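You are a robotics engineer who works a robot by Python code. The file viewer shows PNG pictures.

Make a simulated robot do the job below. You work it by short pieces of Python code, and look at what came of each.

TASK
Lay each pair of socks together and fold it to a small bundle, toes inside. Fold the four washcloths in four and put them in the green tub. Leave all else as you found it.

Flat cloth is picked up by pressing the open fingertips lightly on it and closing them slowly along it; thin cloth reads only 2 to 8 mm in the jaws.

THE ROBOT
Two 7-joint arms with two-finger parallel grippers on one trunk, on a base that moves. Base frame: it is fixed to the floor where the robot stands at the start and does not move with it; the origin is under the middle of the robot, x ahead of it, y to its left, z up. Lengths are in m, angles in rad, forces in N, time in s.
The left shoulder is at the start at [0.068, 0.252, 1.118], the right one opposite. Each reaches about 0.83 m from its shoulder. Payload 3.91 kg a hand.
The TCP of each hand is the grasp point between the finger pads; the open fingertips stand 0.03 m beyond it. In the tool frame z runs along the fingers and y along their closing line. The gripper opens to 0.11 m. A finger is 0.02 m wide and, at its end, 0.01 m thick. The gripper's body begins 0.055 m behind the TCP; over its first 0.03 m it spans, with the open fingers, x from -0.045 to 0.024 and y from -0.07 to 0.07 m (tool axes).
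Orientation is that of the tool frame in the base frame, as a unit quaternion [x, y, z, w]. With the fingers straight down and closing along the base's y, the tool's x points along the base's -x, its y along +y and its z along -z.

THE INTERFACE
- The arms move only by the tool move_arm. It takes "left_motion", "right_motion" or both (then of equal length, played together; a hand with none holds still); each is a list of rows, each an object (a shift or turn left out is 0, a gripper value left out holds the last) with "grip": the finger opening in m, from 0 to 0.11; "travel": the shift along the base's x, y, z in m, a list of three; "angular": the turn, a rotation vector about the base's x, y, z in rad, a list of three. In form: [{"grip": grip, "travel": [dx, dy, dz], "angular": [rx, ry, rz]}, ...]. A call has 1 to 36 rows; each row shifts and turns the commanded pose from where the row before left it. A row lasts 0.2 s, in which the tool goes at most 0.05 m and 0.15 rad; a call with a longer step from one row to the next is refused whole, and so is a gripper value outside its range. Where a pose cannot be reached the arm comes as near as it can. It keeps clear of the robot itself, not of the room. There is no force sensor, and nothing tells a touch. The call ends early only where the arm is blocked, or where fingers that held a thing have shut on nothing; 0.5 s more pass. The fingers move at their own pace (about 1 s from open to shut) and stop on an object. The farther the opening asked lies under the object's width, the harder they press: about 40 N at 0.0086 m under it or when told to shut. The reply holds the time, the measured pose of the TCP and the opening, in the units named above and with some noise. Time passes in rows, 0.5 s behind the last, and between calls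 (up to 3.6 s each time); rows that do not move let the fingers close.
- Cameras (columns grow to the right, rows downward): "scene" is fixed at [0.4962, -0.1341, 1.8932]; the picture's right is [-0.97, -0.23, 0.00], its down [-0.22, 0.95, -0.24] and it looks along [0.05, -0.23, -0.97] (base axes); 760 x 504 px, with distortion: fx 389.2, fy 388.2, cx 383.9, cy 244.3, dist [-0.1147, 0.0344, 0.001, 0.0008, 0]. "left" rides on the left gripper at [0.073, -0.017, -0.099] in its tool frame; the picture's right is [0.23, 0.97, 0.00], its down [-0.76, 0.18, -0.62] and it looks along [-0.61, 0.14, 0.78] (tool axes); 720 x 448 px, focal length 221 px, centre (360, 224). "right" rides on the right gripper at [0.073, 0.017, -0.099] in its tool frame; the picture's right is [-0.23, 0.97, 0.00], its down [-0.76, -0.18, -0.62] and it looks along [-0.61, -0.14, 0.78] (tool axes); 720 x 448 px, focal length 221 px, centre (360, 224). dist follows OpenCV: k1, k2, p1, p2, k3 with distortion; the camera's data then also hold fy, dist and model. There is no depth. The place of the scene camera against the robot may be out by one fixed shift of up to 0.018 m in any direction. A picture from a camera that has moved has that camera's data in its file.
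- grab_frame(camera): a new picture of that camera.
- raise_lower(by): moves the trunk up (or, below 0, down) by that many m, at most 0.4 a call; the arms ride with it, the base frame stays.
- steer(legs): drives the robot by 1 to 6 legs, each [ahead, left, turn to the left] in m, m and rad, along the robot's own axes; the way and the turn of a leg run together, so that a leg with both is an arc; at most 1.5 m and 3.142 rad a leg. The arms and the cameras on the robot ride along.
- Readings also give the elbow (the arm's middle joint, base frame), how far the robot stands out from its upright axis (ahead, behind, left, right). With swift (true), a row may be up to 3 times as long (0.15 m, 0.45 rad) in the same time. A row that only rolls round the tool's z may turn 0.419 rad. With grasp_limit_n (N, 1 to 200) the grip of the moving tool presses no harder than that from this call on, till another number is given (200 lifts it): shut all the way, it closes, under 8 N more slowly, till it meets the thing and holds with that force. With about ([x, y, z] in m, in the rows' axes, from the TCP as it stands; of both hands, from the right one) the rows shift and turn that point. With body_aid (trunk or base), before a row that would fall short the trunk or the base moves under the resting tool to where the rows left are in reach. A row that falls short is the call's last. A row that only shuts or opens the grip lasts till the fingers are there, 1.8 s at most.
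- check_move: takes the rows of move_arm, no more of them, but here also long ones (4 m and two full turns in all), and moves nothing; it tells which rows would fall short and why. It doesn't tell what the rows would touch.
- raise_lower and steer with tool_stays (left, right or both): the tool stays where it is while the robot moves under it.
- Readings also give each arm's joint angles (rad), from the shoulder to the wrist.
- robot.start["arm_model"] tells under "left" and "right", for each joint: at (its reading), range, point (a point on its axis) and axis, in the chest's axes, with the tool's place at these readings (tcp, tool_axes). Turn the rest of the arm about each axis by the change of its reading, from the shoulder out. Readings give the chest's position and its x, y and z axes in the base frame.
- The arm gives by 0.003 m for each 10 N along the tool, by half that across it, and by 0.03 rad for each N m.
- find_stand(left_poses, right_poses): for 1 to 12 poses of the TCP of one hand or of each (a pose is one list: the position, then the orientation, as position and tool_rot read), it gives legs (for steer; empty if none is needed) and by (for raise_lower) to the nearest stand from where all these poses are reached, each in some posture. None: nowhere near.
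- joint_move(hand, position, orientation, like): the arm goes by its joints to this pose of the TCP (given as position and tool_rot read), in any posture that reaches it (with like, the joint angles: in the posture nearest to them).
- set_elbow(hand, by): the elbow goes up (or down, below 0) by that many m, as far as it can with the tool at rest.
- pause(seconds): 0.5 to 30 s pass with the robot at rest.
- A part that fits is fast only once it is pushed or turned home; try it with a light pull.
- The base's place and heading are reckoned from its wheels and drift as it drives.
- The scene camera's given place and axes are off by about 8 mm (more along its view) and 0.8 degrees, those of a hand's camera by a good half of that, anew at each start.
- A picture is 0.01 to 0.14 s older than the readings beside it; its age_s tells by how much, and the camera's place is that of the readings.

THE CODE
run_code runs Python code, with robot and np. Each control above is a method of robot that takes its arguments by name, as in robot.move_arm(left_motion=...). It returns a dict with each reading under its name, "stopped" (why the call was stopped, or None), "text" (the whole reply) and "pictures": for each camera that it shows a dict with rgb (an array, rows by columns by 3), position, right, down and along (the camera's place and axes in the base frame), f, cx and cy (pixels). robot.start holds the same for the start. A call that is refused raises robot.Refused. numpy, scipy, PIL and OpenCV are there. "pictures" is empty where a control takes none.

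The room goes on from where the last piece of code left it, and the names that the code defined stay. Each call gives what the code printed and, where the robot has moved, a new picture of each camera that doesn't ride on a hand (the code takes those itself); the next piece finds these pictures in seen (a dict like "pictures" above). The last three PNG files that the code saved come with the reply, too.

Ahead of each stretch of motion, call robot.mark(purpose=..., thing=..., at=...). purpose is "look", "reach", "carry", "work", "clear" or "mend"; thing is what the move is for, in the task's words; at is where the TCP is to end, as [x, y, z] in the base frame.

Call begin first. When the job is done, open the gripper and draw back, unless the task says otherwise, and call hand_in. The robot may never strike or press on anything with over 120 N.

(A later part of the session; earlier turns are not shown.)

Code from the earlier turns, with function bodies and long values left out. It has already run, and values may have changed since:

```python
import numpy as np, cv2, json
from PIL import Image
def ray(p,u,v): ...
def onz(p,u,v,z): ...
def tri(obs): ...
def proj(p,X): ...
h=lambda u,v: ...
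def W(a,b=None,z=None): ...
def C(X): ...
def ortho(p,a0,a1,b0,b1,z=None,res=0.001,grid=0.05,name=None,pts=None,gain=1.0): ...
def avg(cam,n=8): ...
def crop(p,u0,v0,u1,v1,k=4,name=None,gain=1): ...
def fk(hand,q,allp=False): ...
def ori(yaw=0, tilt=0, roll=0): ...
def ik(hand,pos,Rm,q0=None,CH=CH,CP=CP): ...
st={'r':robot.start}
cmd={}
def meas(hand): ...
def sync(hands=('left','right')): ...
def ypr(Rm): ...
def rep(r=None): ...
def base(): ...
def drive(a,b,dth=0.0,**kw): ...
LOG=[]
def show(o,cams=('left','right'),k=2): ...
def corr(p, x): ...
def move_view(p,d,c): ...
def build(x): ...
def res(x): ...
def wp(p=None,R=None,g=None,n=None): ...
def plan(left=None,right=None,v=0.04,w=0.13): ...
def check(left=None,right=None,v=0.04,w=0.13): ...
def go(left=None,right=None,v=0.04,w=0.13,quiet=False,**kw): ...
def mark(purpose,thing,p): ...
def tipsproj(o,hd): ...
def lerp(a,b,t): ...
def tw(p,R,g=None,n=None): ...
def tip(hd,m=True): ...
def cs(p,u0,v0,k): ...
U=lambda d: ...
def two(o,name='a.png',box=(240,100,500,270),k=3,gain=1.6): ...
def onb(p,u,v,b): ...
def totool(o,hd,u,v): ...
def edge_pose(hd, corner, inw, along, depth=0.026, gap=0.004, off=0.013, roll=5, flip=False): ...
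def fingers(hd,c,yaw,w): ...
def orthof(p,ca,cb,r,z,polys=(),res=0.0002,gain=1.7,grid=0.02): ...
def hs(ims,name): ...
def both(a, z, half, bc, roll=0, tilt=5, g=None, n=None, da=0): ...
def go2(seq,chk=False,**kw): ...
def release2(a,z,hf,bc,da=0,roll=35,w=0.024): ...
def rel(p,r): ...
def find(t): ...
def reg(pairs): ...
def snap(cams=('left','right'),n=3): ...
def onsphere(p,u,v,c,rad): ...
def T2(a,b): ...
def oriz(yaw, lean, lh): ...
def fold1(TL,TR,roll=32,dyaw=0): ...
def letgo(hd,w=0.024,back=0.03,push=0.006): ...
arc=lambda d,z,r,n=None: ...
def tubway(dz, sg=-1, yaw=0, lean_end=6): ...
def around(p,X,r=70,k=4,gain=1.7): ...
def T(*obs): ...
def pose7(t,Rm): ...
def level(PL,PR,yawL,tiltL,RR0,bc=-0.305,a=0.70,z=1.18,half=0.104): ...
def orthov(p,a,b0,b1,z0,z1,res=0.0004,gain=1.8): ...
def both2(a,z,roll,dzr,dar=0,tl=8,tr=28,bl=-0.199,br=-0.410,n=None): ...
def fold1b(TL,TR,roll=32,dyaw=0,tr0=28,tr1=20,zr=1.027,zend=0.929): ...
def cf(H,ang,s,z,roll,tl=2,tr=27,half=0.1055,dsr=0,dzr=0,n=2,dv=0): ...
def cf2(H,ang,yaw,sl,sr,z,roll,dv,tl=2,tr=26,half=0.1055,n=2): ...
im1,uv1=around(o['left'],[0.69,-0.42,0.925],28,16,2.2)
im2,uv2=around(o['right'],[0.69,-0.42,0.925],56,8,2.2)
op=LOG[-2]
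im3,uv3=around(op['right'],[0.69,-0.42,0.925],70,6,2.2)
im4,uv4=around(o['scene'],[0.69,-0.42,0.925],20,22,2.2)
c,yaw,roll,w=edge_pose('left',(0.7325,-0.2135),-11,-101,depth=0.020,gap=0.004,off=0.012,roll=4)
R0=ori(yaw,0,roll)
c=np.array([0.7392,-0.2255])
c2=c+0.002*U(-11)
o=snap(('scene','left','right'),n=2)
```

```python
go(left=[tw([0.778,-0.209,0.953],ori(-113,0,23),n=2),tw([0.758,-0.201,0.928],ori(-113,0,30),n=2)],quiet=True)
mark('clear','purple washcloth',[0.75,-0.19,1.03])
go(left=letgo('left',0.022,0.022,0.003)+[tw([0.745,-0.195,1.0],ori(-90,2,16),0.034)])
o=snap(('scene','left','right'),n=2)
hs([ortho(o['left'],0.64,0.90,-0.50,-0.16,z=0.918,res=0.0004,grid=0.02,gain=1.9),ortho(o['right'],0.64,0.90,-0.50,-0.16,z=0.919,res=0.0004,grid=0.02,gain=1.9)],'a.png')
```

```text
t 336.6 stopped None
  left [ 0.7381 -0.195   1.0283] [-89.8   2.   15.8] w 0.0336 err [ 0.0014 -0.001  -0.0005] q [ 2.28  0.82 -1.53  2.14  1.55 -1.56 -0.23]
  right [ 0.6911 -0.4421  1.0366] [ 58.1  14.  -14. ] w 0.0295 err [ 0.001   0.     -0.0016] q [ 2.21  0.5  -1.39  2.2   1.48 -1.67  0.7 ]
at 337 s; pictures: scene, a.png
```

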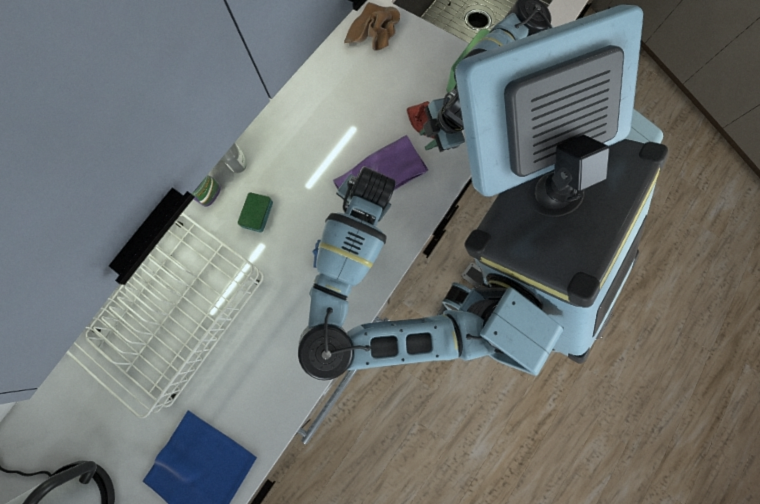

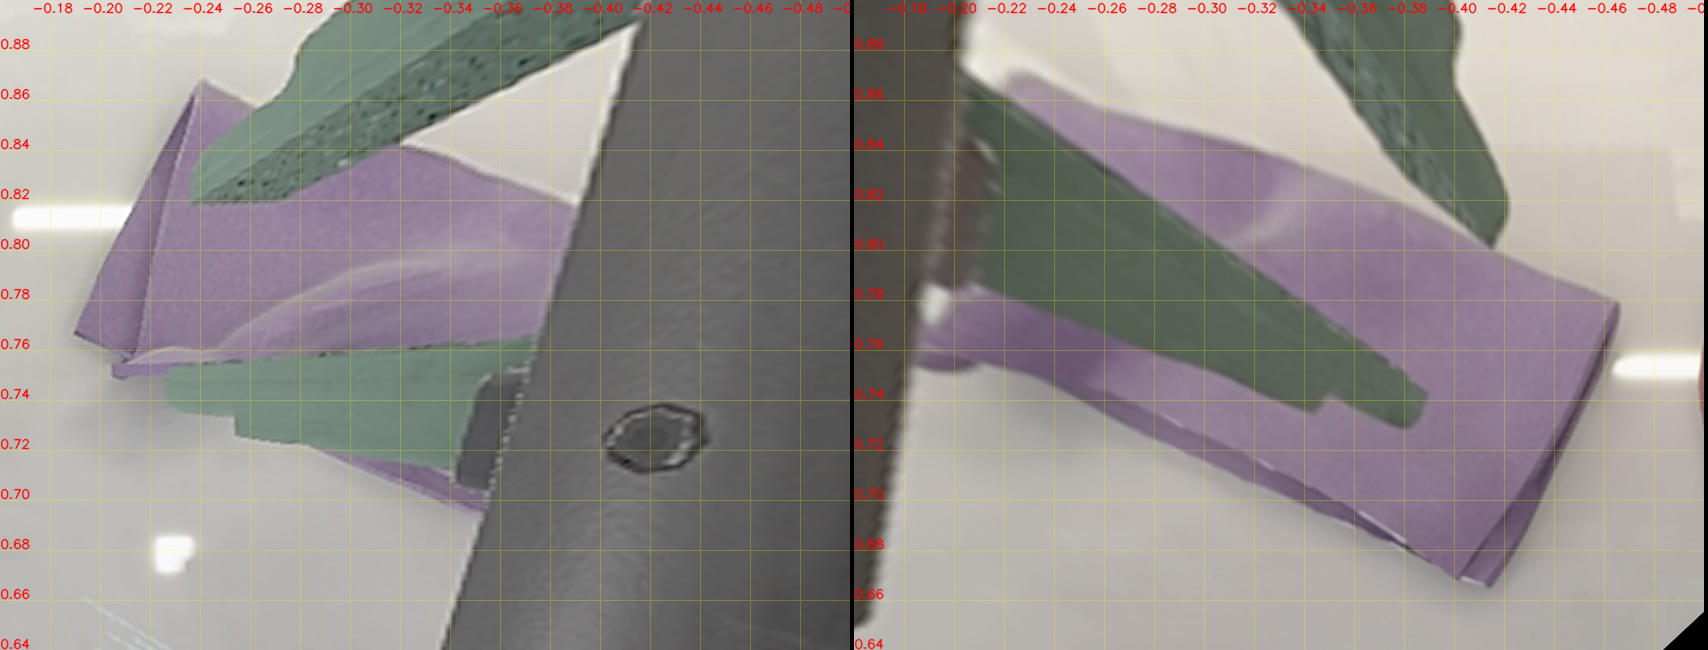

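```python
im1,uv1=around(o['left'],[0.77,-0.23,0.92],75,6,2.2);im2,uv2=around(o['right'],[0.76,-0.25,0.92],55,8,2.2);print(uv1,uv2)
hs([im1,im2],'a.png')
```

```text
(283, 104) (387, 179)
at 337 s; pictures: a.png
```

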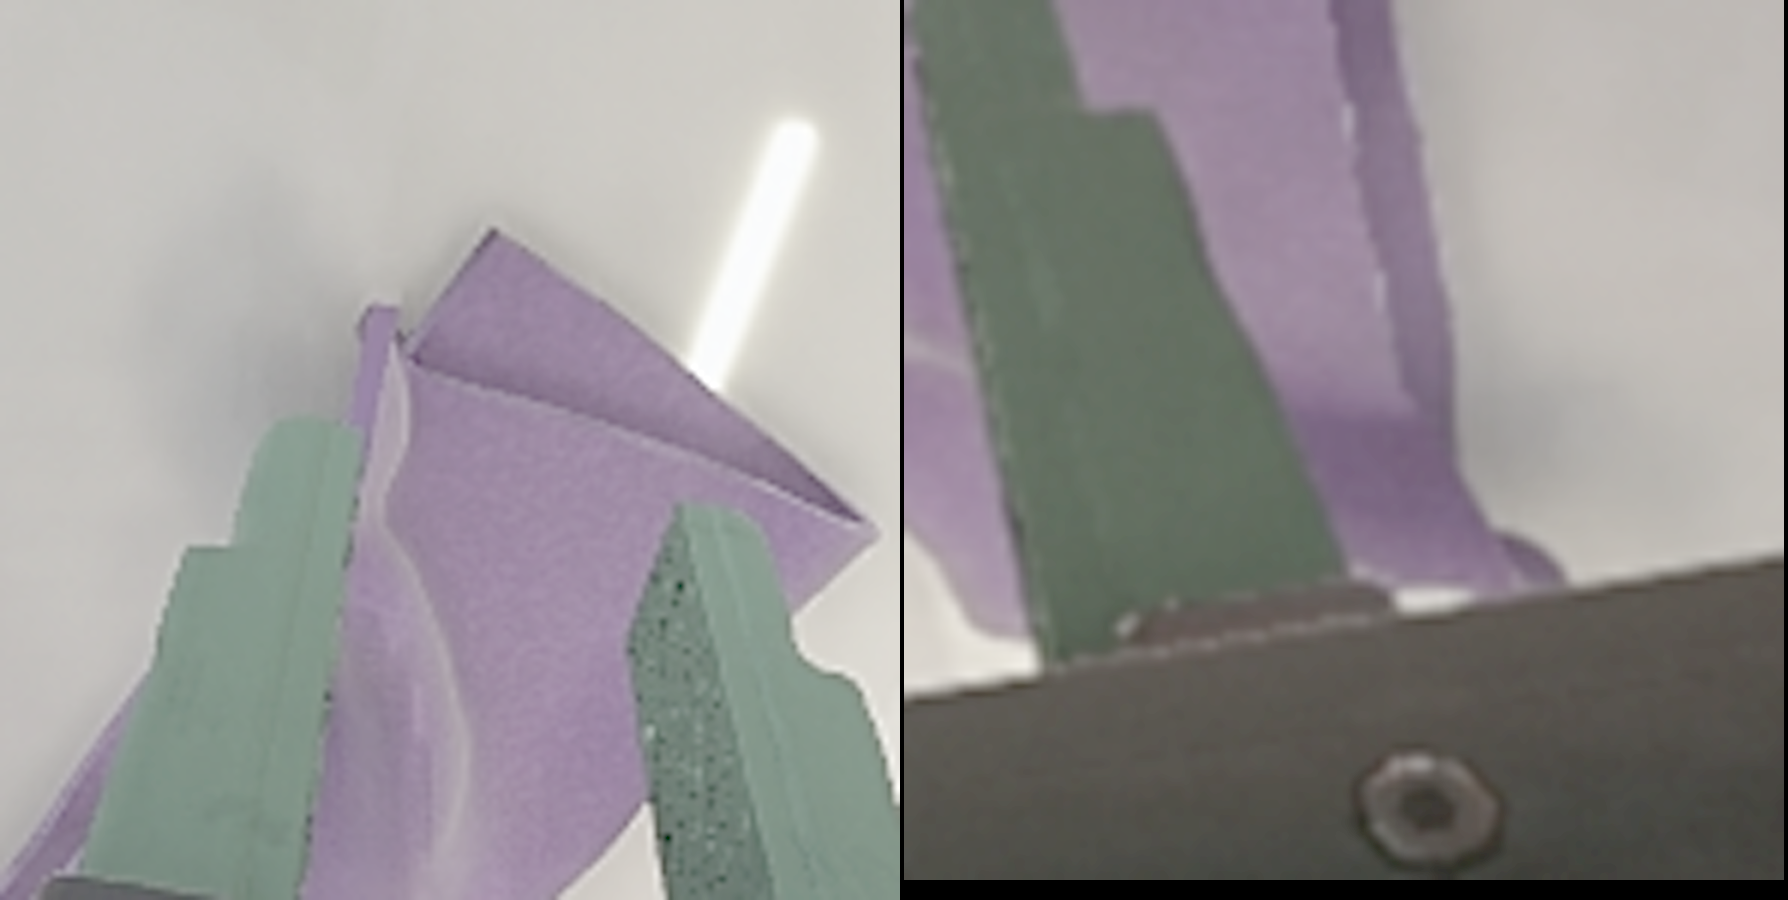

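```python
Lm=np.array([0.811,-0.2125]);Rm_=np.array([0.720,-0.4405]);dvec=(Rm_-Lm);print(np.linalg.norm(dvec),np.degrees(np.arctan2(dvec[1],dvec[0])))
c,yaw,roll,w=edge_pose('left',Lm,-113,0,depth=0.036,gap=0.004,off=0,roll=5,flip=True);print(c,yaw,roll,w)
dv=dvec/np.linalg.norm(dvec);P0=c+0.007*dv
arc=lambda d,z,r,n=None:tw([*(P0+dv*d),z],ori(-22,0,r),n=n)
Lw=[tw([0.785,-0.21,1.0],ori(-55,0,4),w),tw([*c,0.955],ori(yaw,0,roll),w)]
Rw=[tw([0.73,-0.55,1.06],ori(30,8,-4),0.042),tw([0.78,-0.68,1.08],ori(5,5,8),0.042)]
check(Lw+[tw([*c,0.914],ori(yaw,0,roll)),arc(0.031,0.985,6),arc(0.115,1.003,20),arc(0.181,0.957,30),arc(0.205,0.937,32)],Rw+[wp()]*5,v=0.05,w=0.15)
Image.fromarray(orthof(o['left'],0.80,-0.23,0.08,0.917,fingers('left',c,yaw,w))).save('a.png')
```

```text
0.24548930730278257 -111.75806926805747
[ 0.8047 -0.2272] -23 -5 0.039999999999999994
17 rows: every row is in reach
at 337 s; pictures: scene, a.png
```

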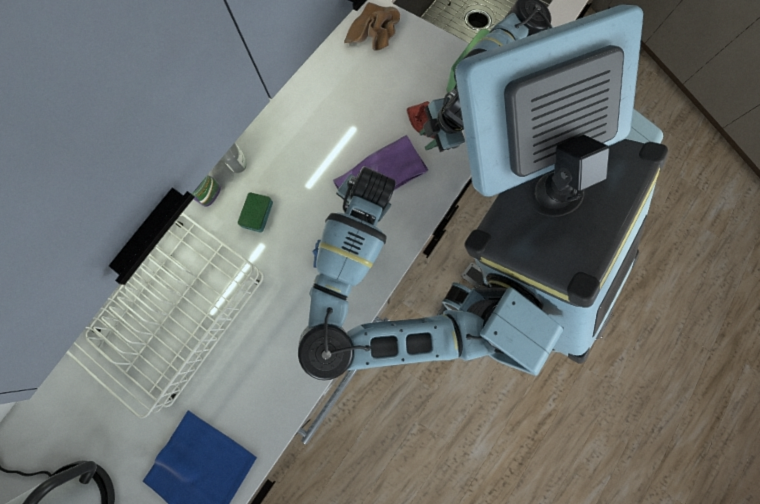

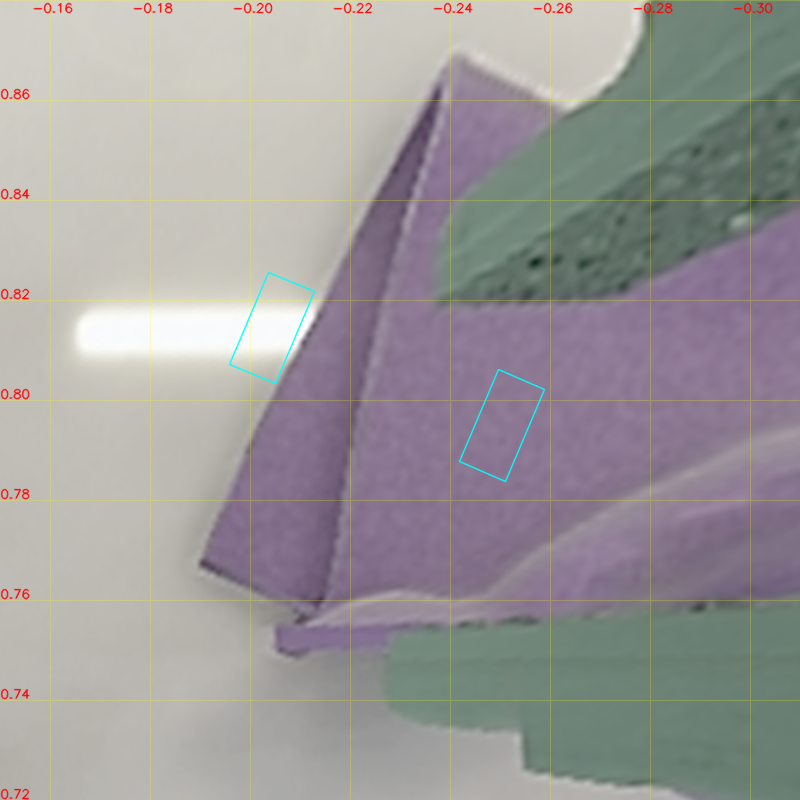

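```python
Lm=np.array([0.811,-0.2098])
c,yaw,roll,w=edge_pose('left',Lm,-113,0,depth=0.034,gap=0.004,off=0,roll=5,flip=True)
R0=ori(yaw,0,roll);P0=c+0.005*dv
mark('reach','purple washcloth',[*c,0.943])
Lw=[tw([0.785,-0.21,0.995],ori(-55,0,4),w),tw([*c,0.955],R0,w)]
go(Lw,Rw,quiet=True)
go(left=[tw([*c,0.9135],R0,n=3),tw([*P0,0.9135],R0,0.0,n=7),wp(n=2)])
print(tip('left'))
o=snap();hs([crop(o['left'],260,40,500,280,4,gain=2),crop(o['right'],440,100,640,300,4,gain=2)],'a.png')
```

```text
t 347.1 stopped None
  left [ 0.8062 -0.2259  0.9465] [-22.9   0.1  -5.2] w 0.007 err [ 0.0019 -0.0001  0.0031] q [ 2.12  0.6  -1.61  1.66  1.69 -1.5   0.65]
  right [ 0.7776 -0.6845  1.1085] [5.1 4.9 8.2] w 0.0424 err [-0.0001 -0.0001 -0.0011] q [ 2.29  1.   -1.35  1.72  1.83 -1.8   0.7 ]
[ 0.8052 -0.2284  0.9166]
at 347 s; pictures: scene, a.png
```

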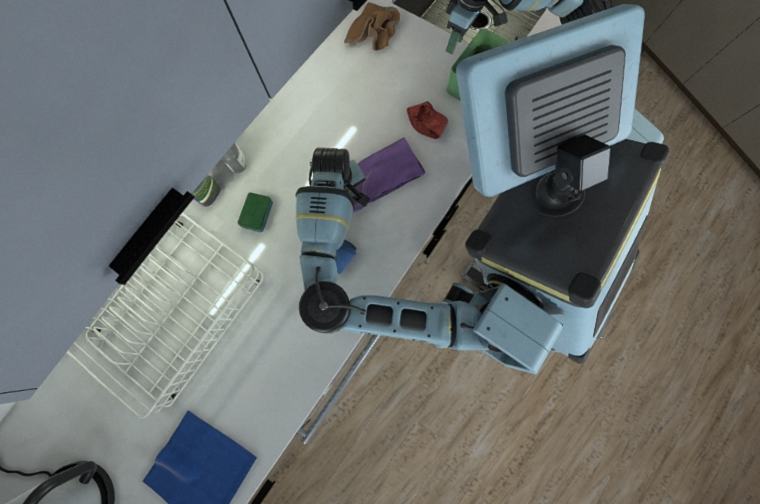

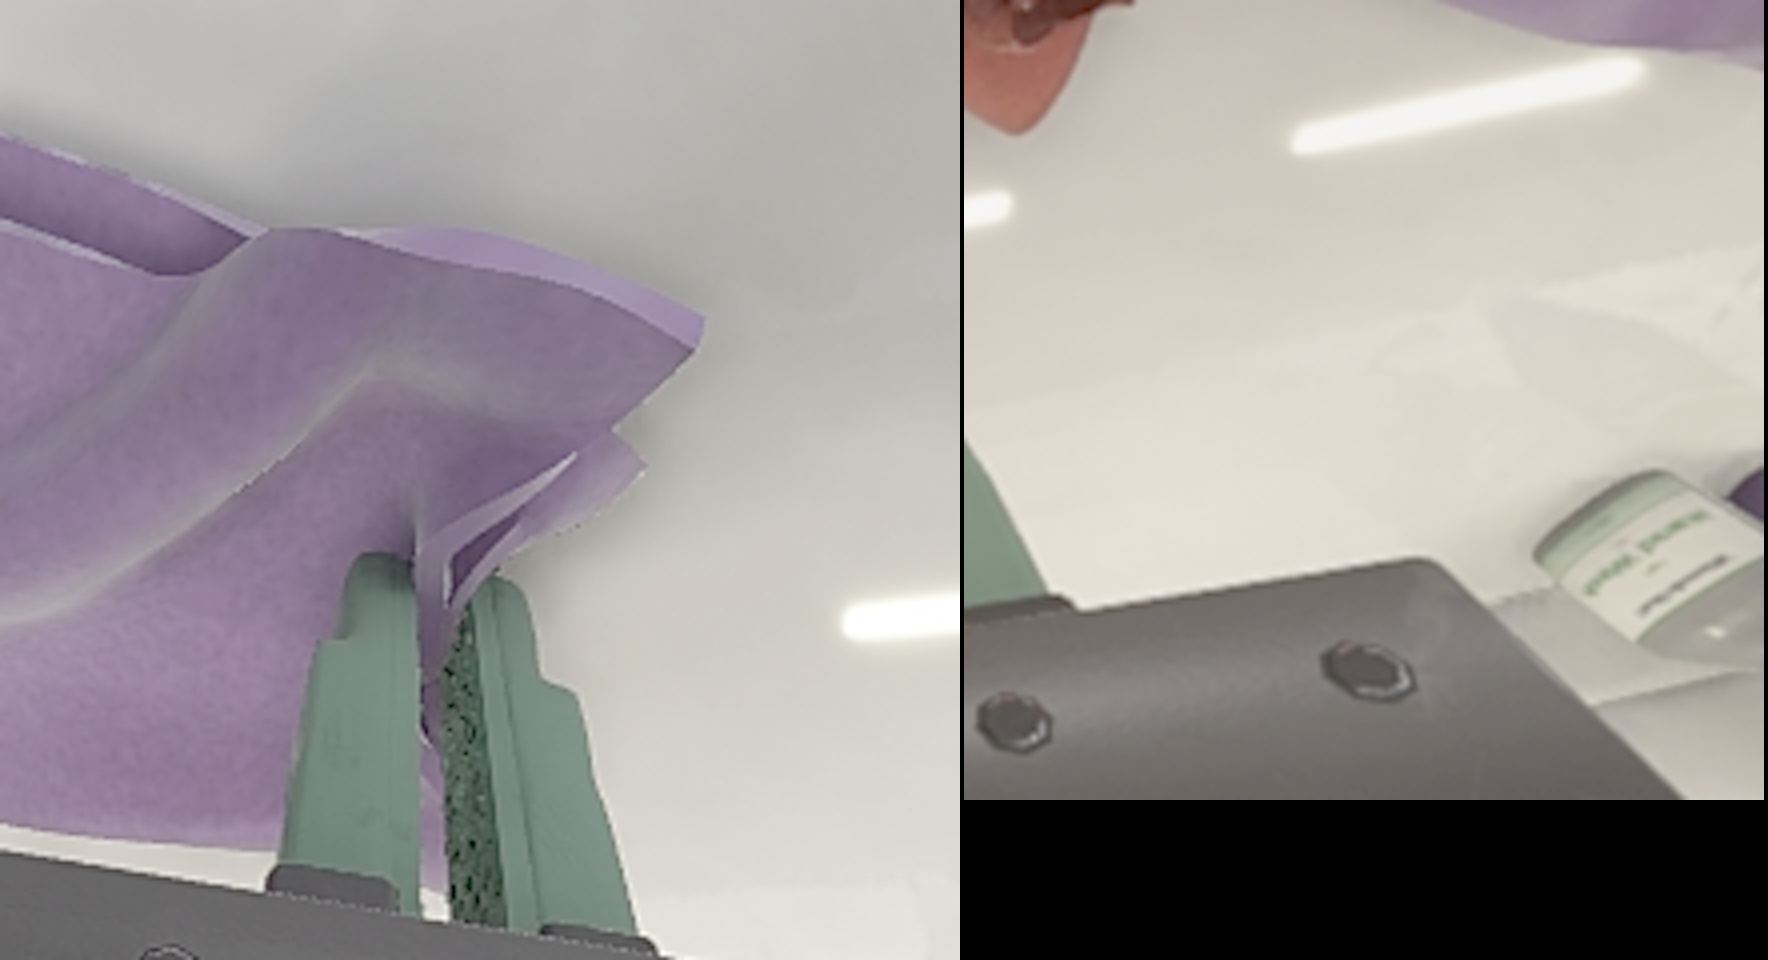

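```python
mark('work','purple washcloth',[0.722,-0.435,0.963])
go(left=[arc(0.007,0.95,0,2),arc(0.031,0.985,6,2),arc(0.07,1.005,13,2),arc(0.115,1.003,20,2),arc(0.152,0.984,26,2)])
o=snap(('left','right','scene'),n=2);hs([crop(o['left'],230,20,490,280,4,gain=2),crop(o['right'],420,0,620,200,4,gain=2)],'a.png')
hs([ortho(o['left'],0.64,0.90,-0.50,-0.24,z=0.918,res=0.0003,grid=0.02,gain=1.9),ortho(o['right'],0.64,0.90,-0.50,-0.24,z=0.919,res=0.0003,grid=0.02,gain=1.9)],'b.png');print(tip('left'))
```

```text
t 349.7 stopped None
  left [ 0.7435 -0.3815  1.0103] [-22.1  -0.1  25.9] w 0.0068 err [ 0.0015  0.0001 -0.0007] q [ 2.46 -0.04 -1.82  1.53  1.78 -1.74  1.09]
  right [ 0.7788 -0.684   1.1083] [5.1 4.8 8.1] w 0.0424 err [ 0.001   0.0003 -0.0013] q [ 2.3   1.   -1.35  1.72  1.83 -1.8   0.7 ]
[ 0.7484 -0.3694  0.9833]
at 350 s; pictures: scene, a.png, b.png
```

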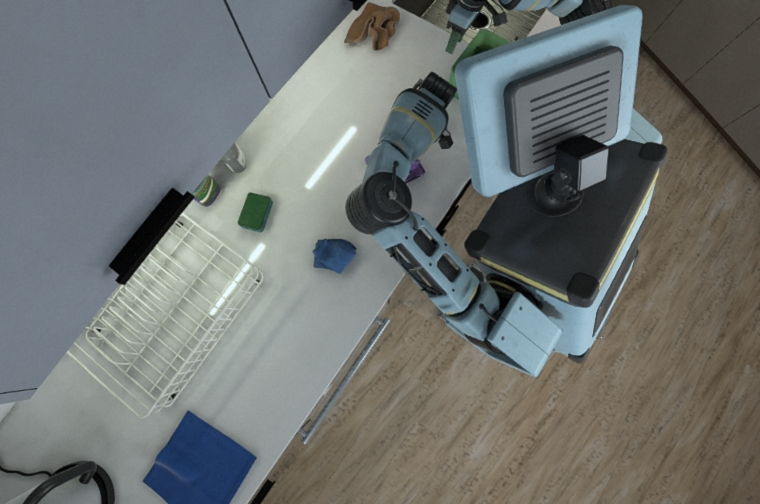

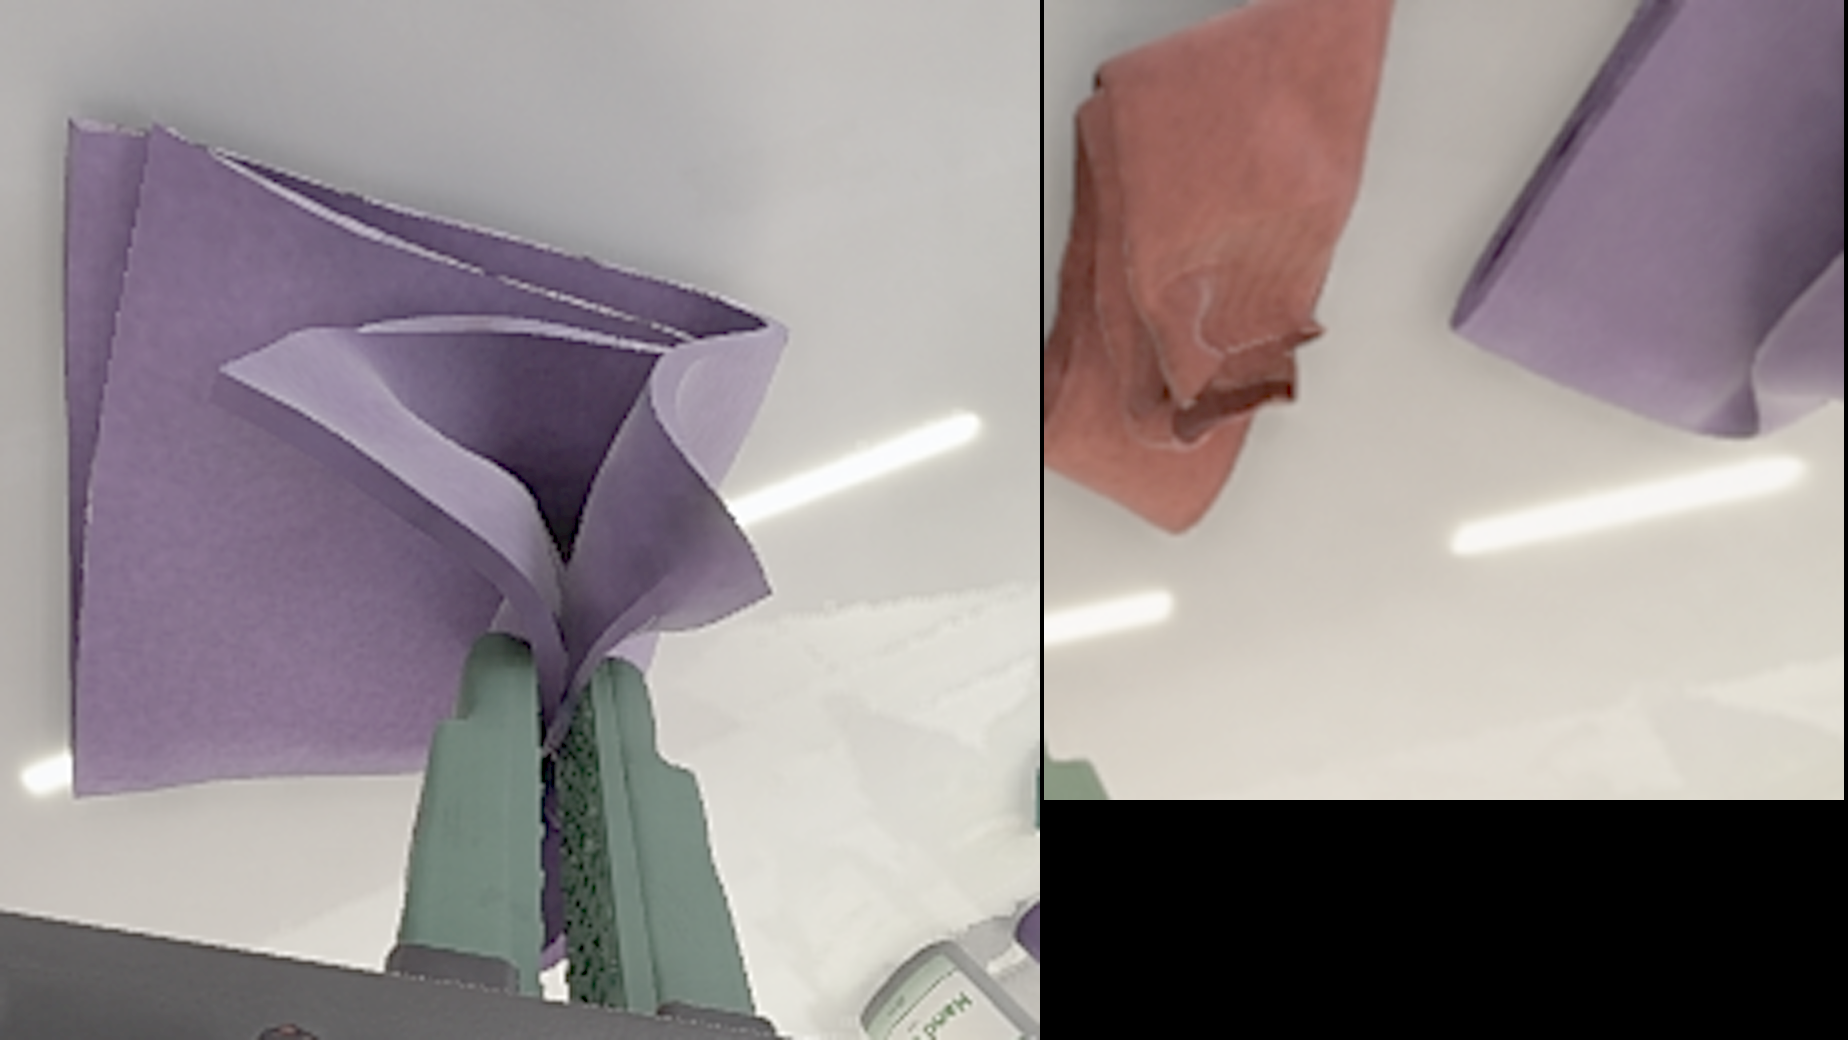

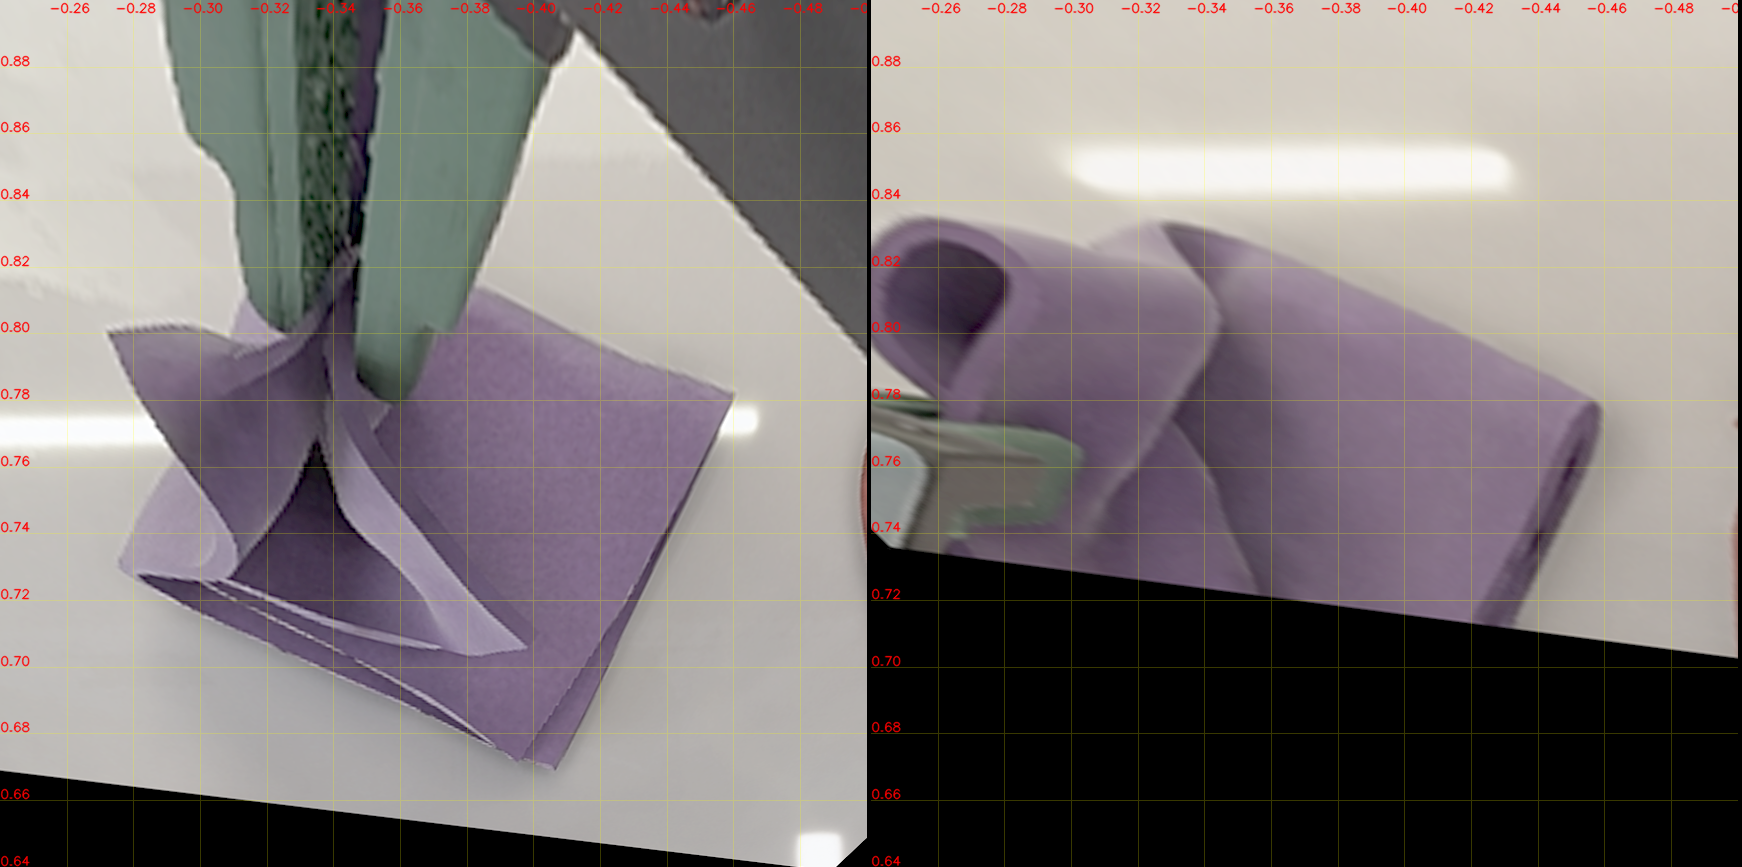

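```python
go(left=[arc(0.182,0.958,30,2),arc(0.195,0.939,32,2)])
o=snap(('left','right','scene'),n=2);hs([crop(o['left'],230,20,490,280,4,gain=2),crop(o['right'],420,0,620,200,4,gain=2)],'a.png')
hs([ortho(o['left'],0.64,0.90,-0.50,-0.24,z=0.922,res=0.0003,grid=0.02,gain=1.9),ortho(o['right'],0.64,0.90,-0.50,-0.24,z=0.922,res=0.0003,grid=0.02,gain=1.9)],'b.png');print(tip('left'))
```

```text
t 351.5 stopped None
  left [ 0.726  -0.4247  0.9637] [-22.    0.   32.1] w 0.007 err [ 0.001  -0.0006 -0.0007] q [ 2.28 -0.2  -1.79  1.42  1.62 -1.87  1.18]
  right [ 0.7786 -0.6844  1.1083] [5.1 4.9 8.2] w 0.0424 err [ 0.0008 -0.     -0.0013] q [ 2.3   1.   -1.35  1.72  1.83 -1.8   0.7 ]
[ 0.732  -0.4099  0.9383]
at 352 s; pictures: scene, a.png, b.png
```

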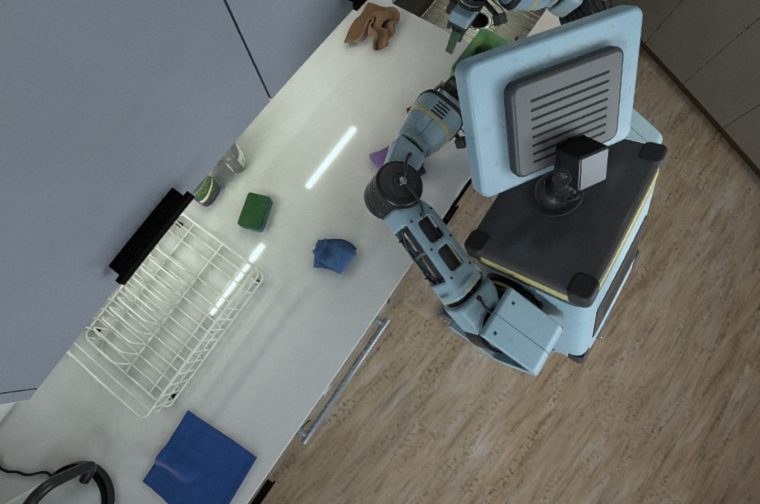

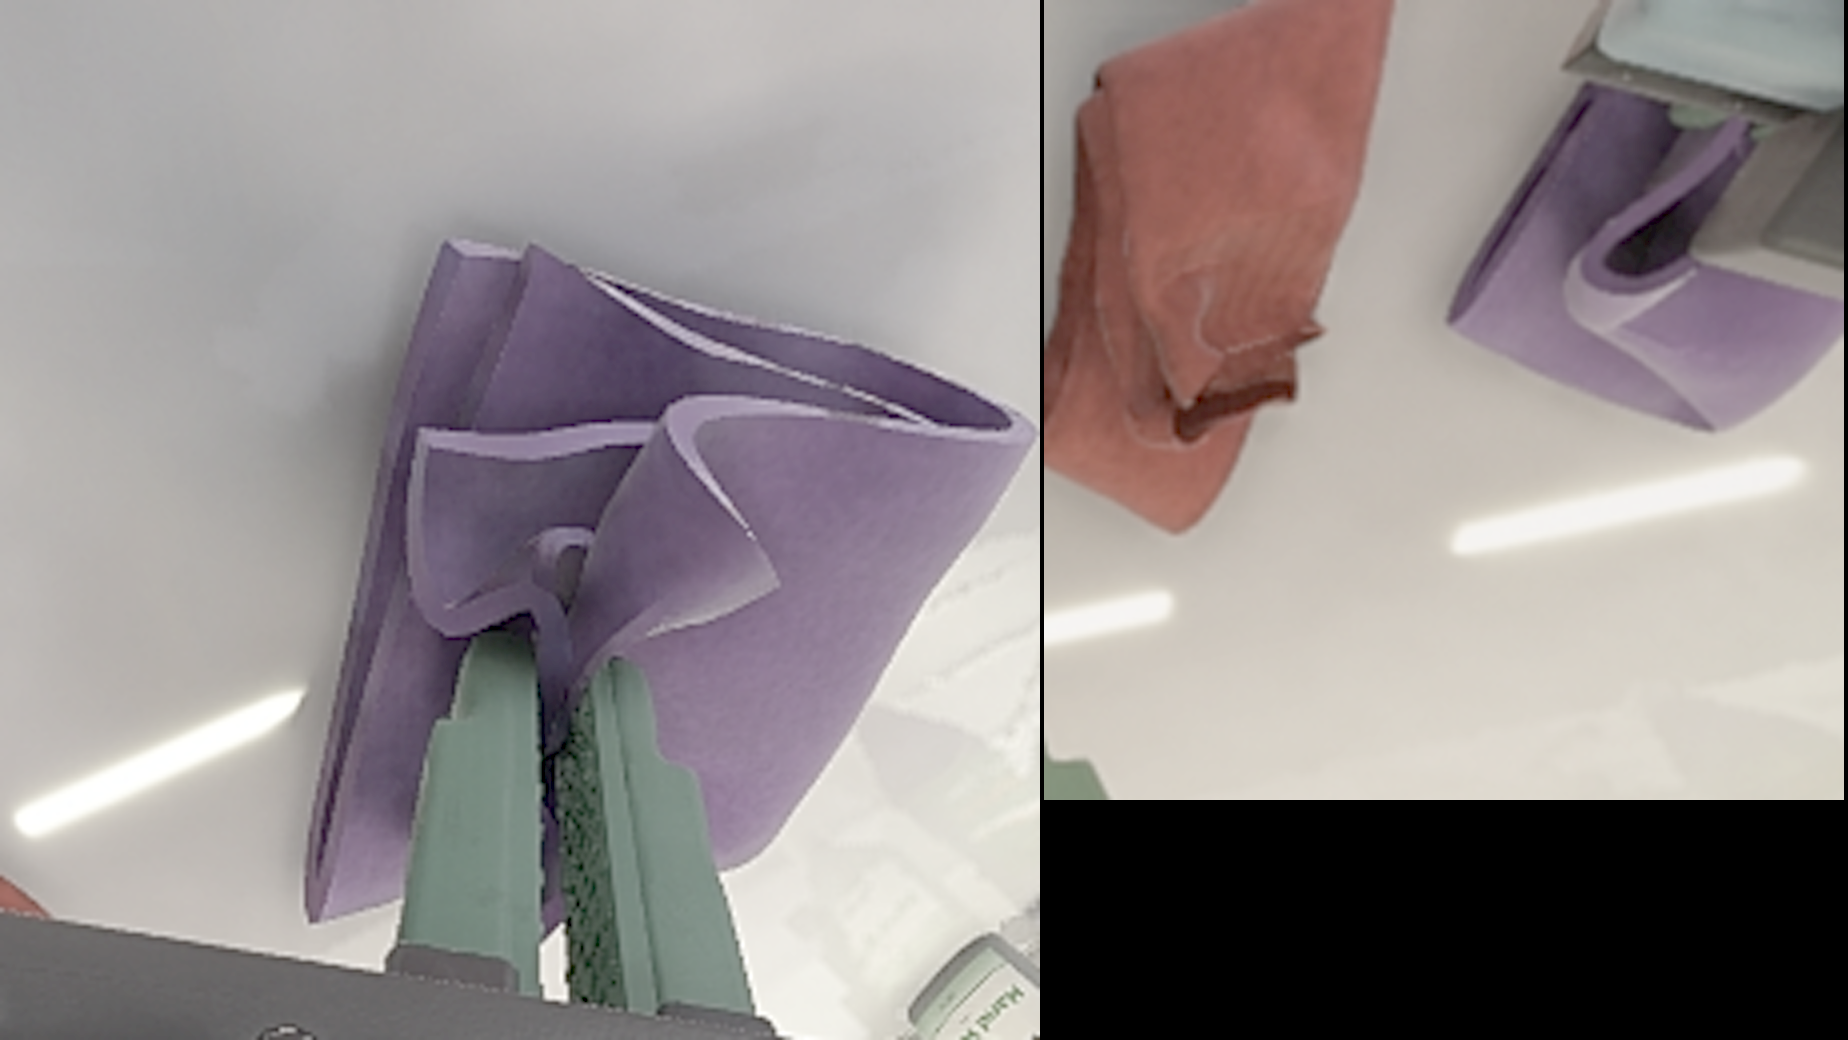

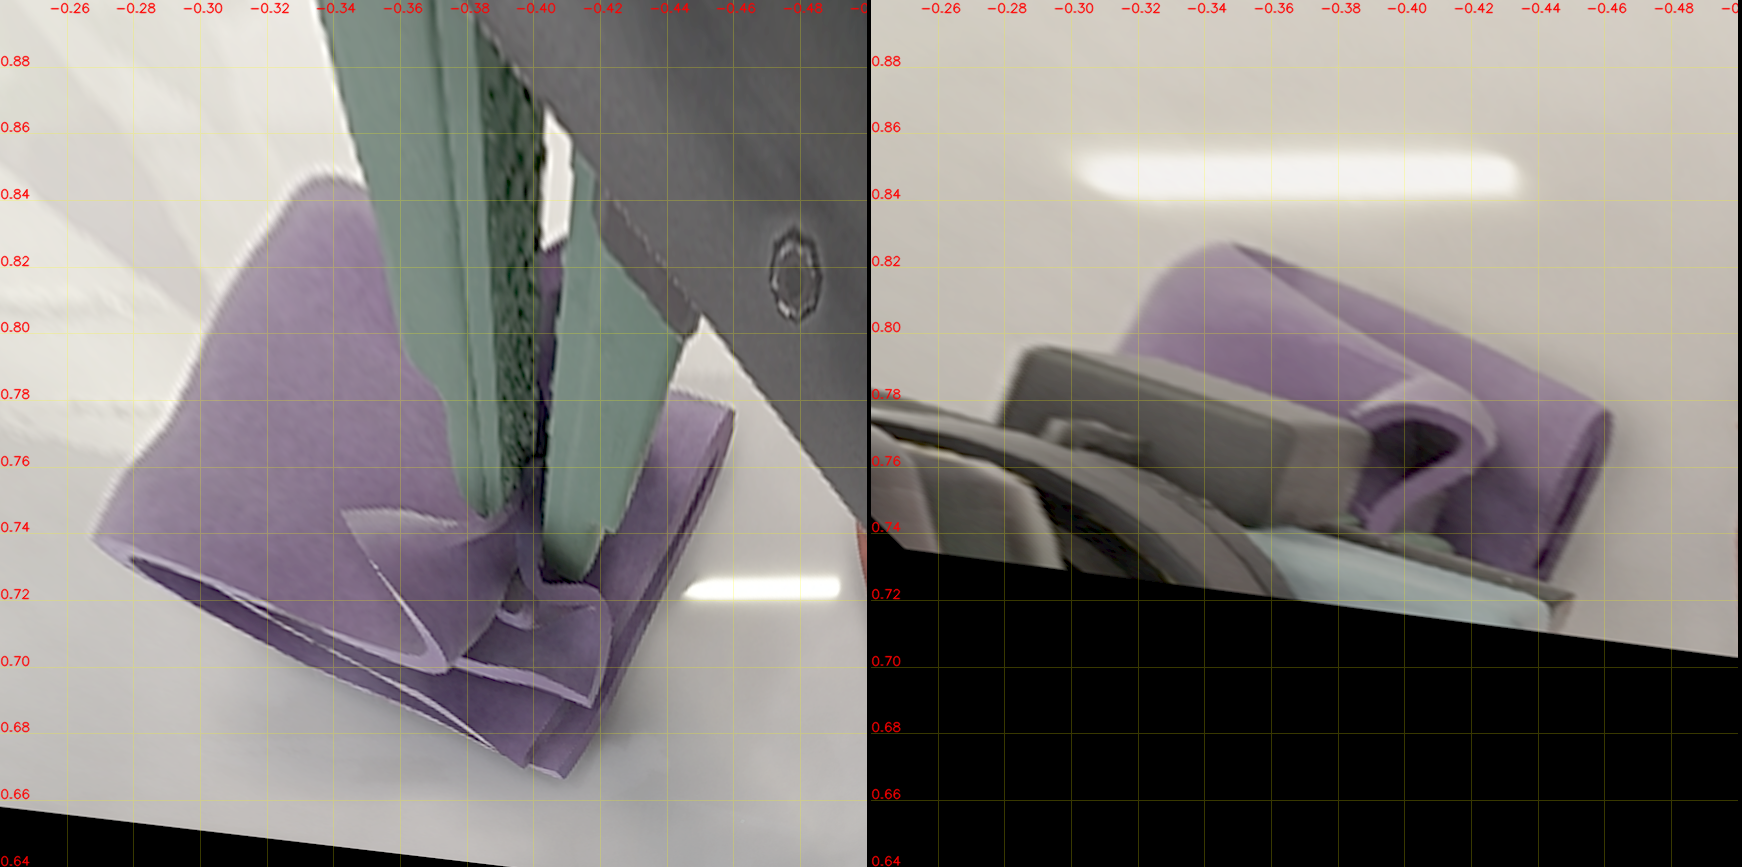

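```python
e=P0+dv*0.199-0.004*U(-22)
go(left=[tw([*e,0.938],ori(-22,0,37),n=2)],quiet=True)
mark('clear','purple washcloth',[0.73,-0.40,1.06])
go(left=letgo('left',0.030,0.034,0.006),quiet=True)
o=snap(('left','right'),n=1);hs([crop(o['left'],230,20,490,280,4,gain=2),crop(o['right'],420,0,620,200,4,gain=2)],'a.png')
```

```text
at 354 s; pictures: scene, a.png
```

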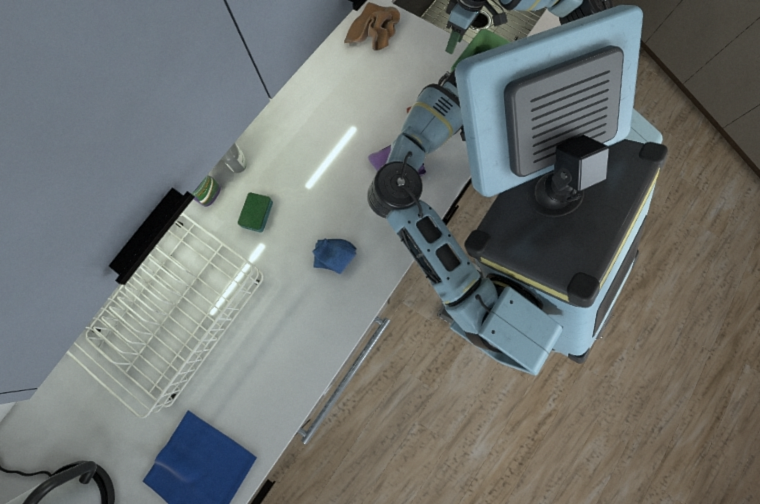

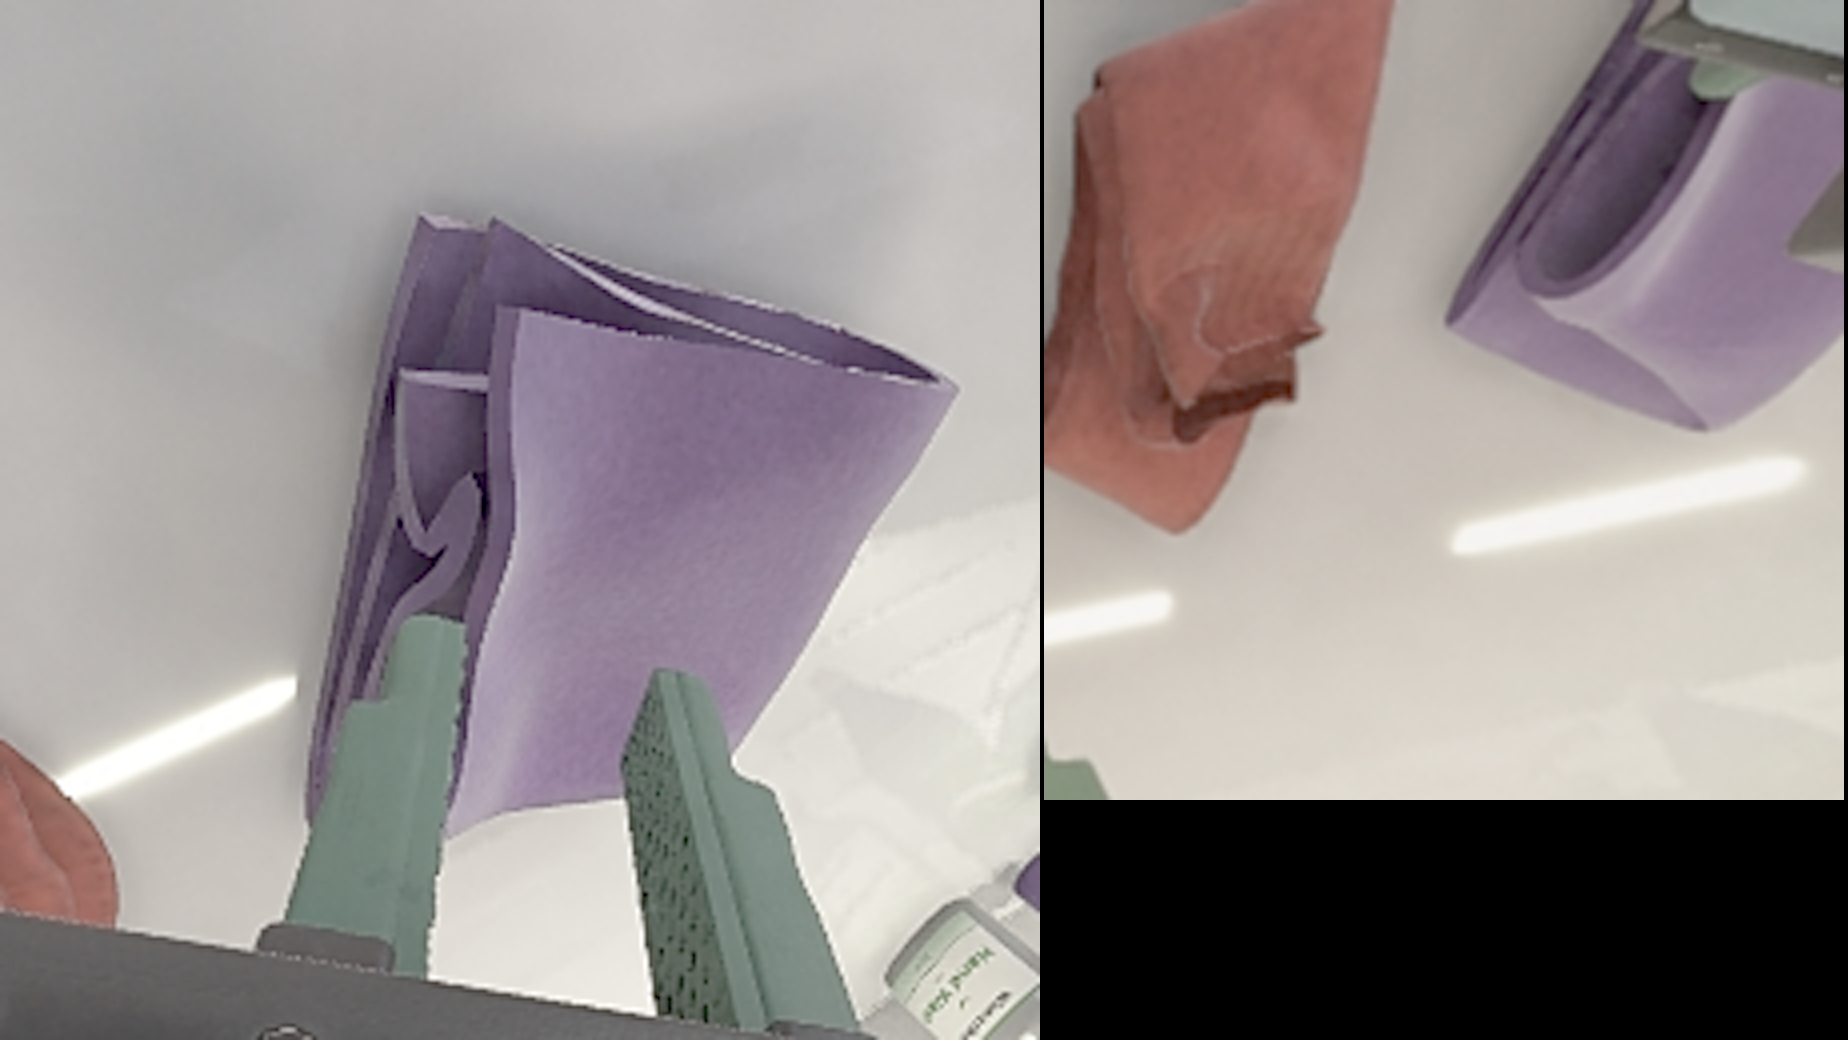

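```python
t=tip('left',False);Rl=cmd['left'][1]
Lw=[tw(t-0.025*Rl[:,2]+[0,0,0.005],ori(-22,0,33)),tw([0.735,-0.33,1.04],ori(-25,5,15)),tw([0.73,-0.2,1.07],ori(-30,18,2),0.032),tw([0.73,-0.11,1.08],ori(-32,28,-4),0.032)]
Rw=[wp(),wp(),tw([0.775,-0.56,1.065],ori(-8,3,2)),tw([0.765,-0.385,1.02],ori(-22,0,-6),0.042)]
mark('reach','purple washcloth',[0.765,-0.38,1.05])
check(Lw,Rw)
go(Lw,Rw)
o=snap(('left','right','scene'),n=2);show(o,('right',))
hs([ortho(o['left'],0.64,0.90,-0.50,-0.24,z=0.925,res=0.0003,grid=0.02,gain=1.9),ortho(o['right'],0.64,0.90,-0.50,-0.24,z=0.925,res=0.0003,grid=0.02,gain=1.9)],'b.png')
crop(o['scene'],360,125,440,195,10,'a.png',gain=2);None
```

```text
14 rows: left hand would fall short: row 1 (row 1: the arm would meet the robot's body; short by 0.023 m and 0.052 rad; another posture of the arm reaches the last pose; with body_aid the robot looks for a place from which the rows are in reach)
t 354.1 stopped None
  left [ 0.7204 -0.438   0.9966] [-22.   -0.1  31.5] w 0.03 err [ 0.0012 -0.3372 -0.1098] q [ 2.24 -0.22 -1.65  1.38  1.56 -2.    1.16]
  right [ 0.7785 -0.6845  1.1083] [5.1 4.9 8.2] w 0.0424 err [ 0.0123 -0.3024  0.0585] q [ 2.3   1.   -1.35  1.72  1.83 -1.8   0.7 ]
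at 354 s; pictures: scene, r.png, b.png, a.png
```

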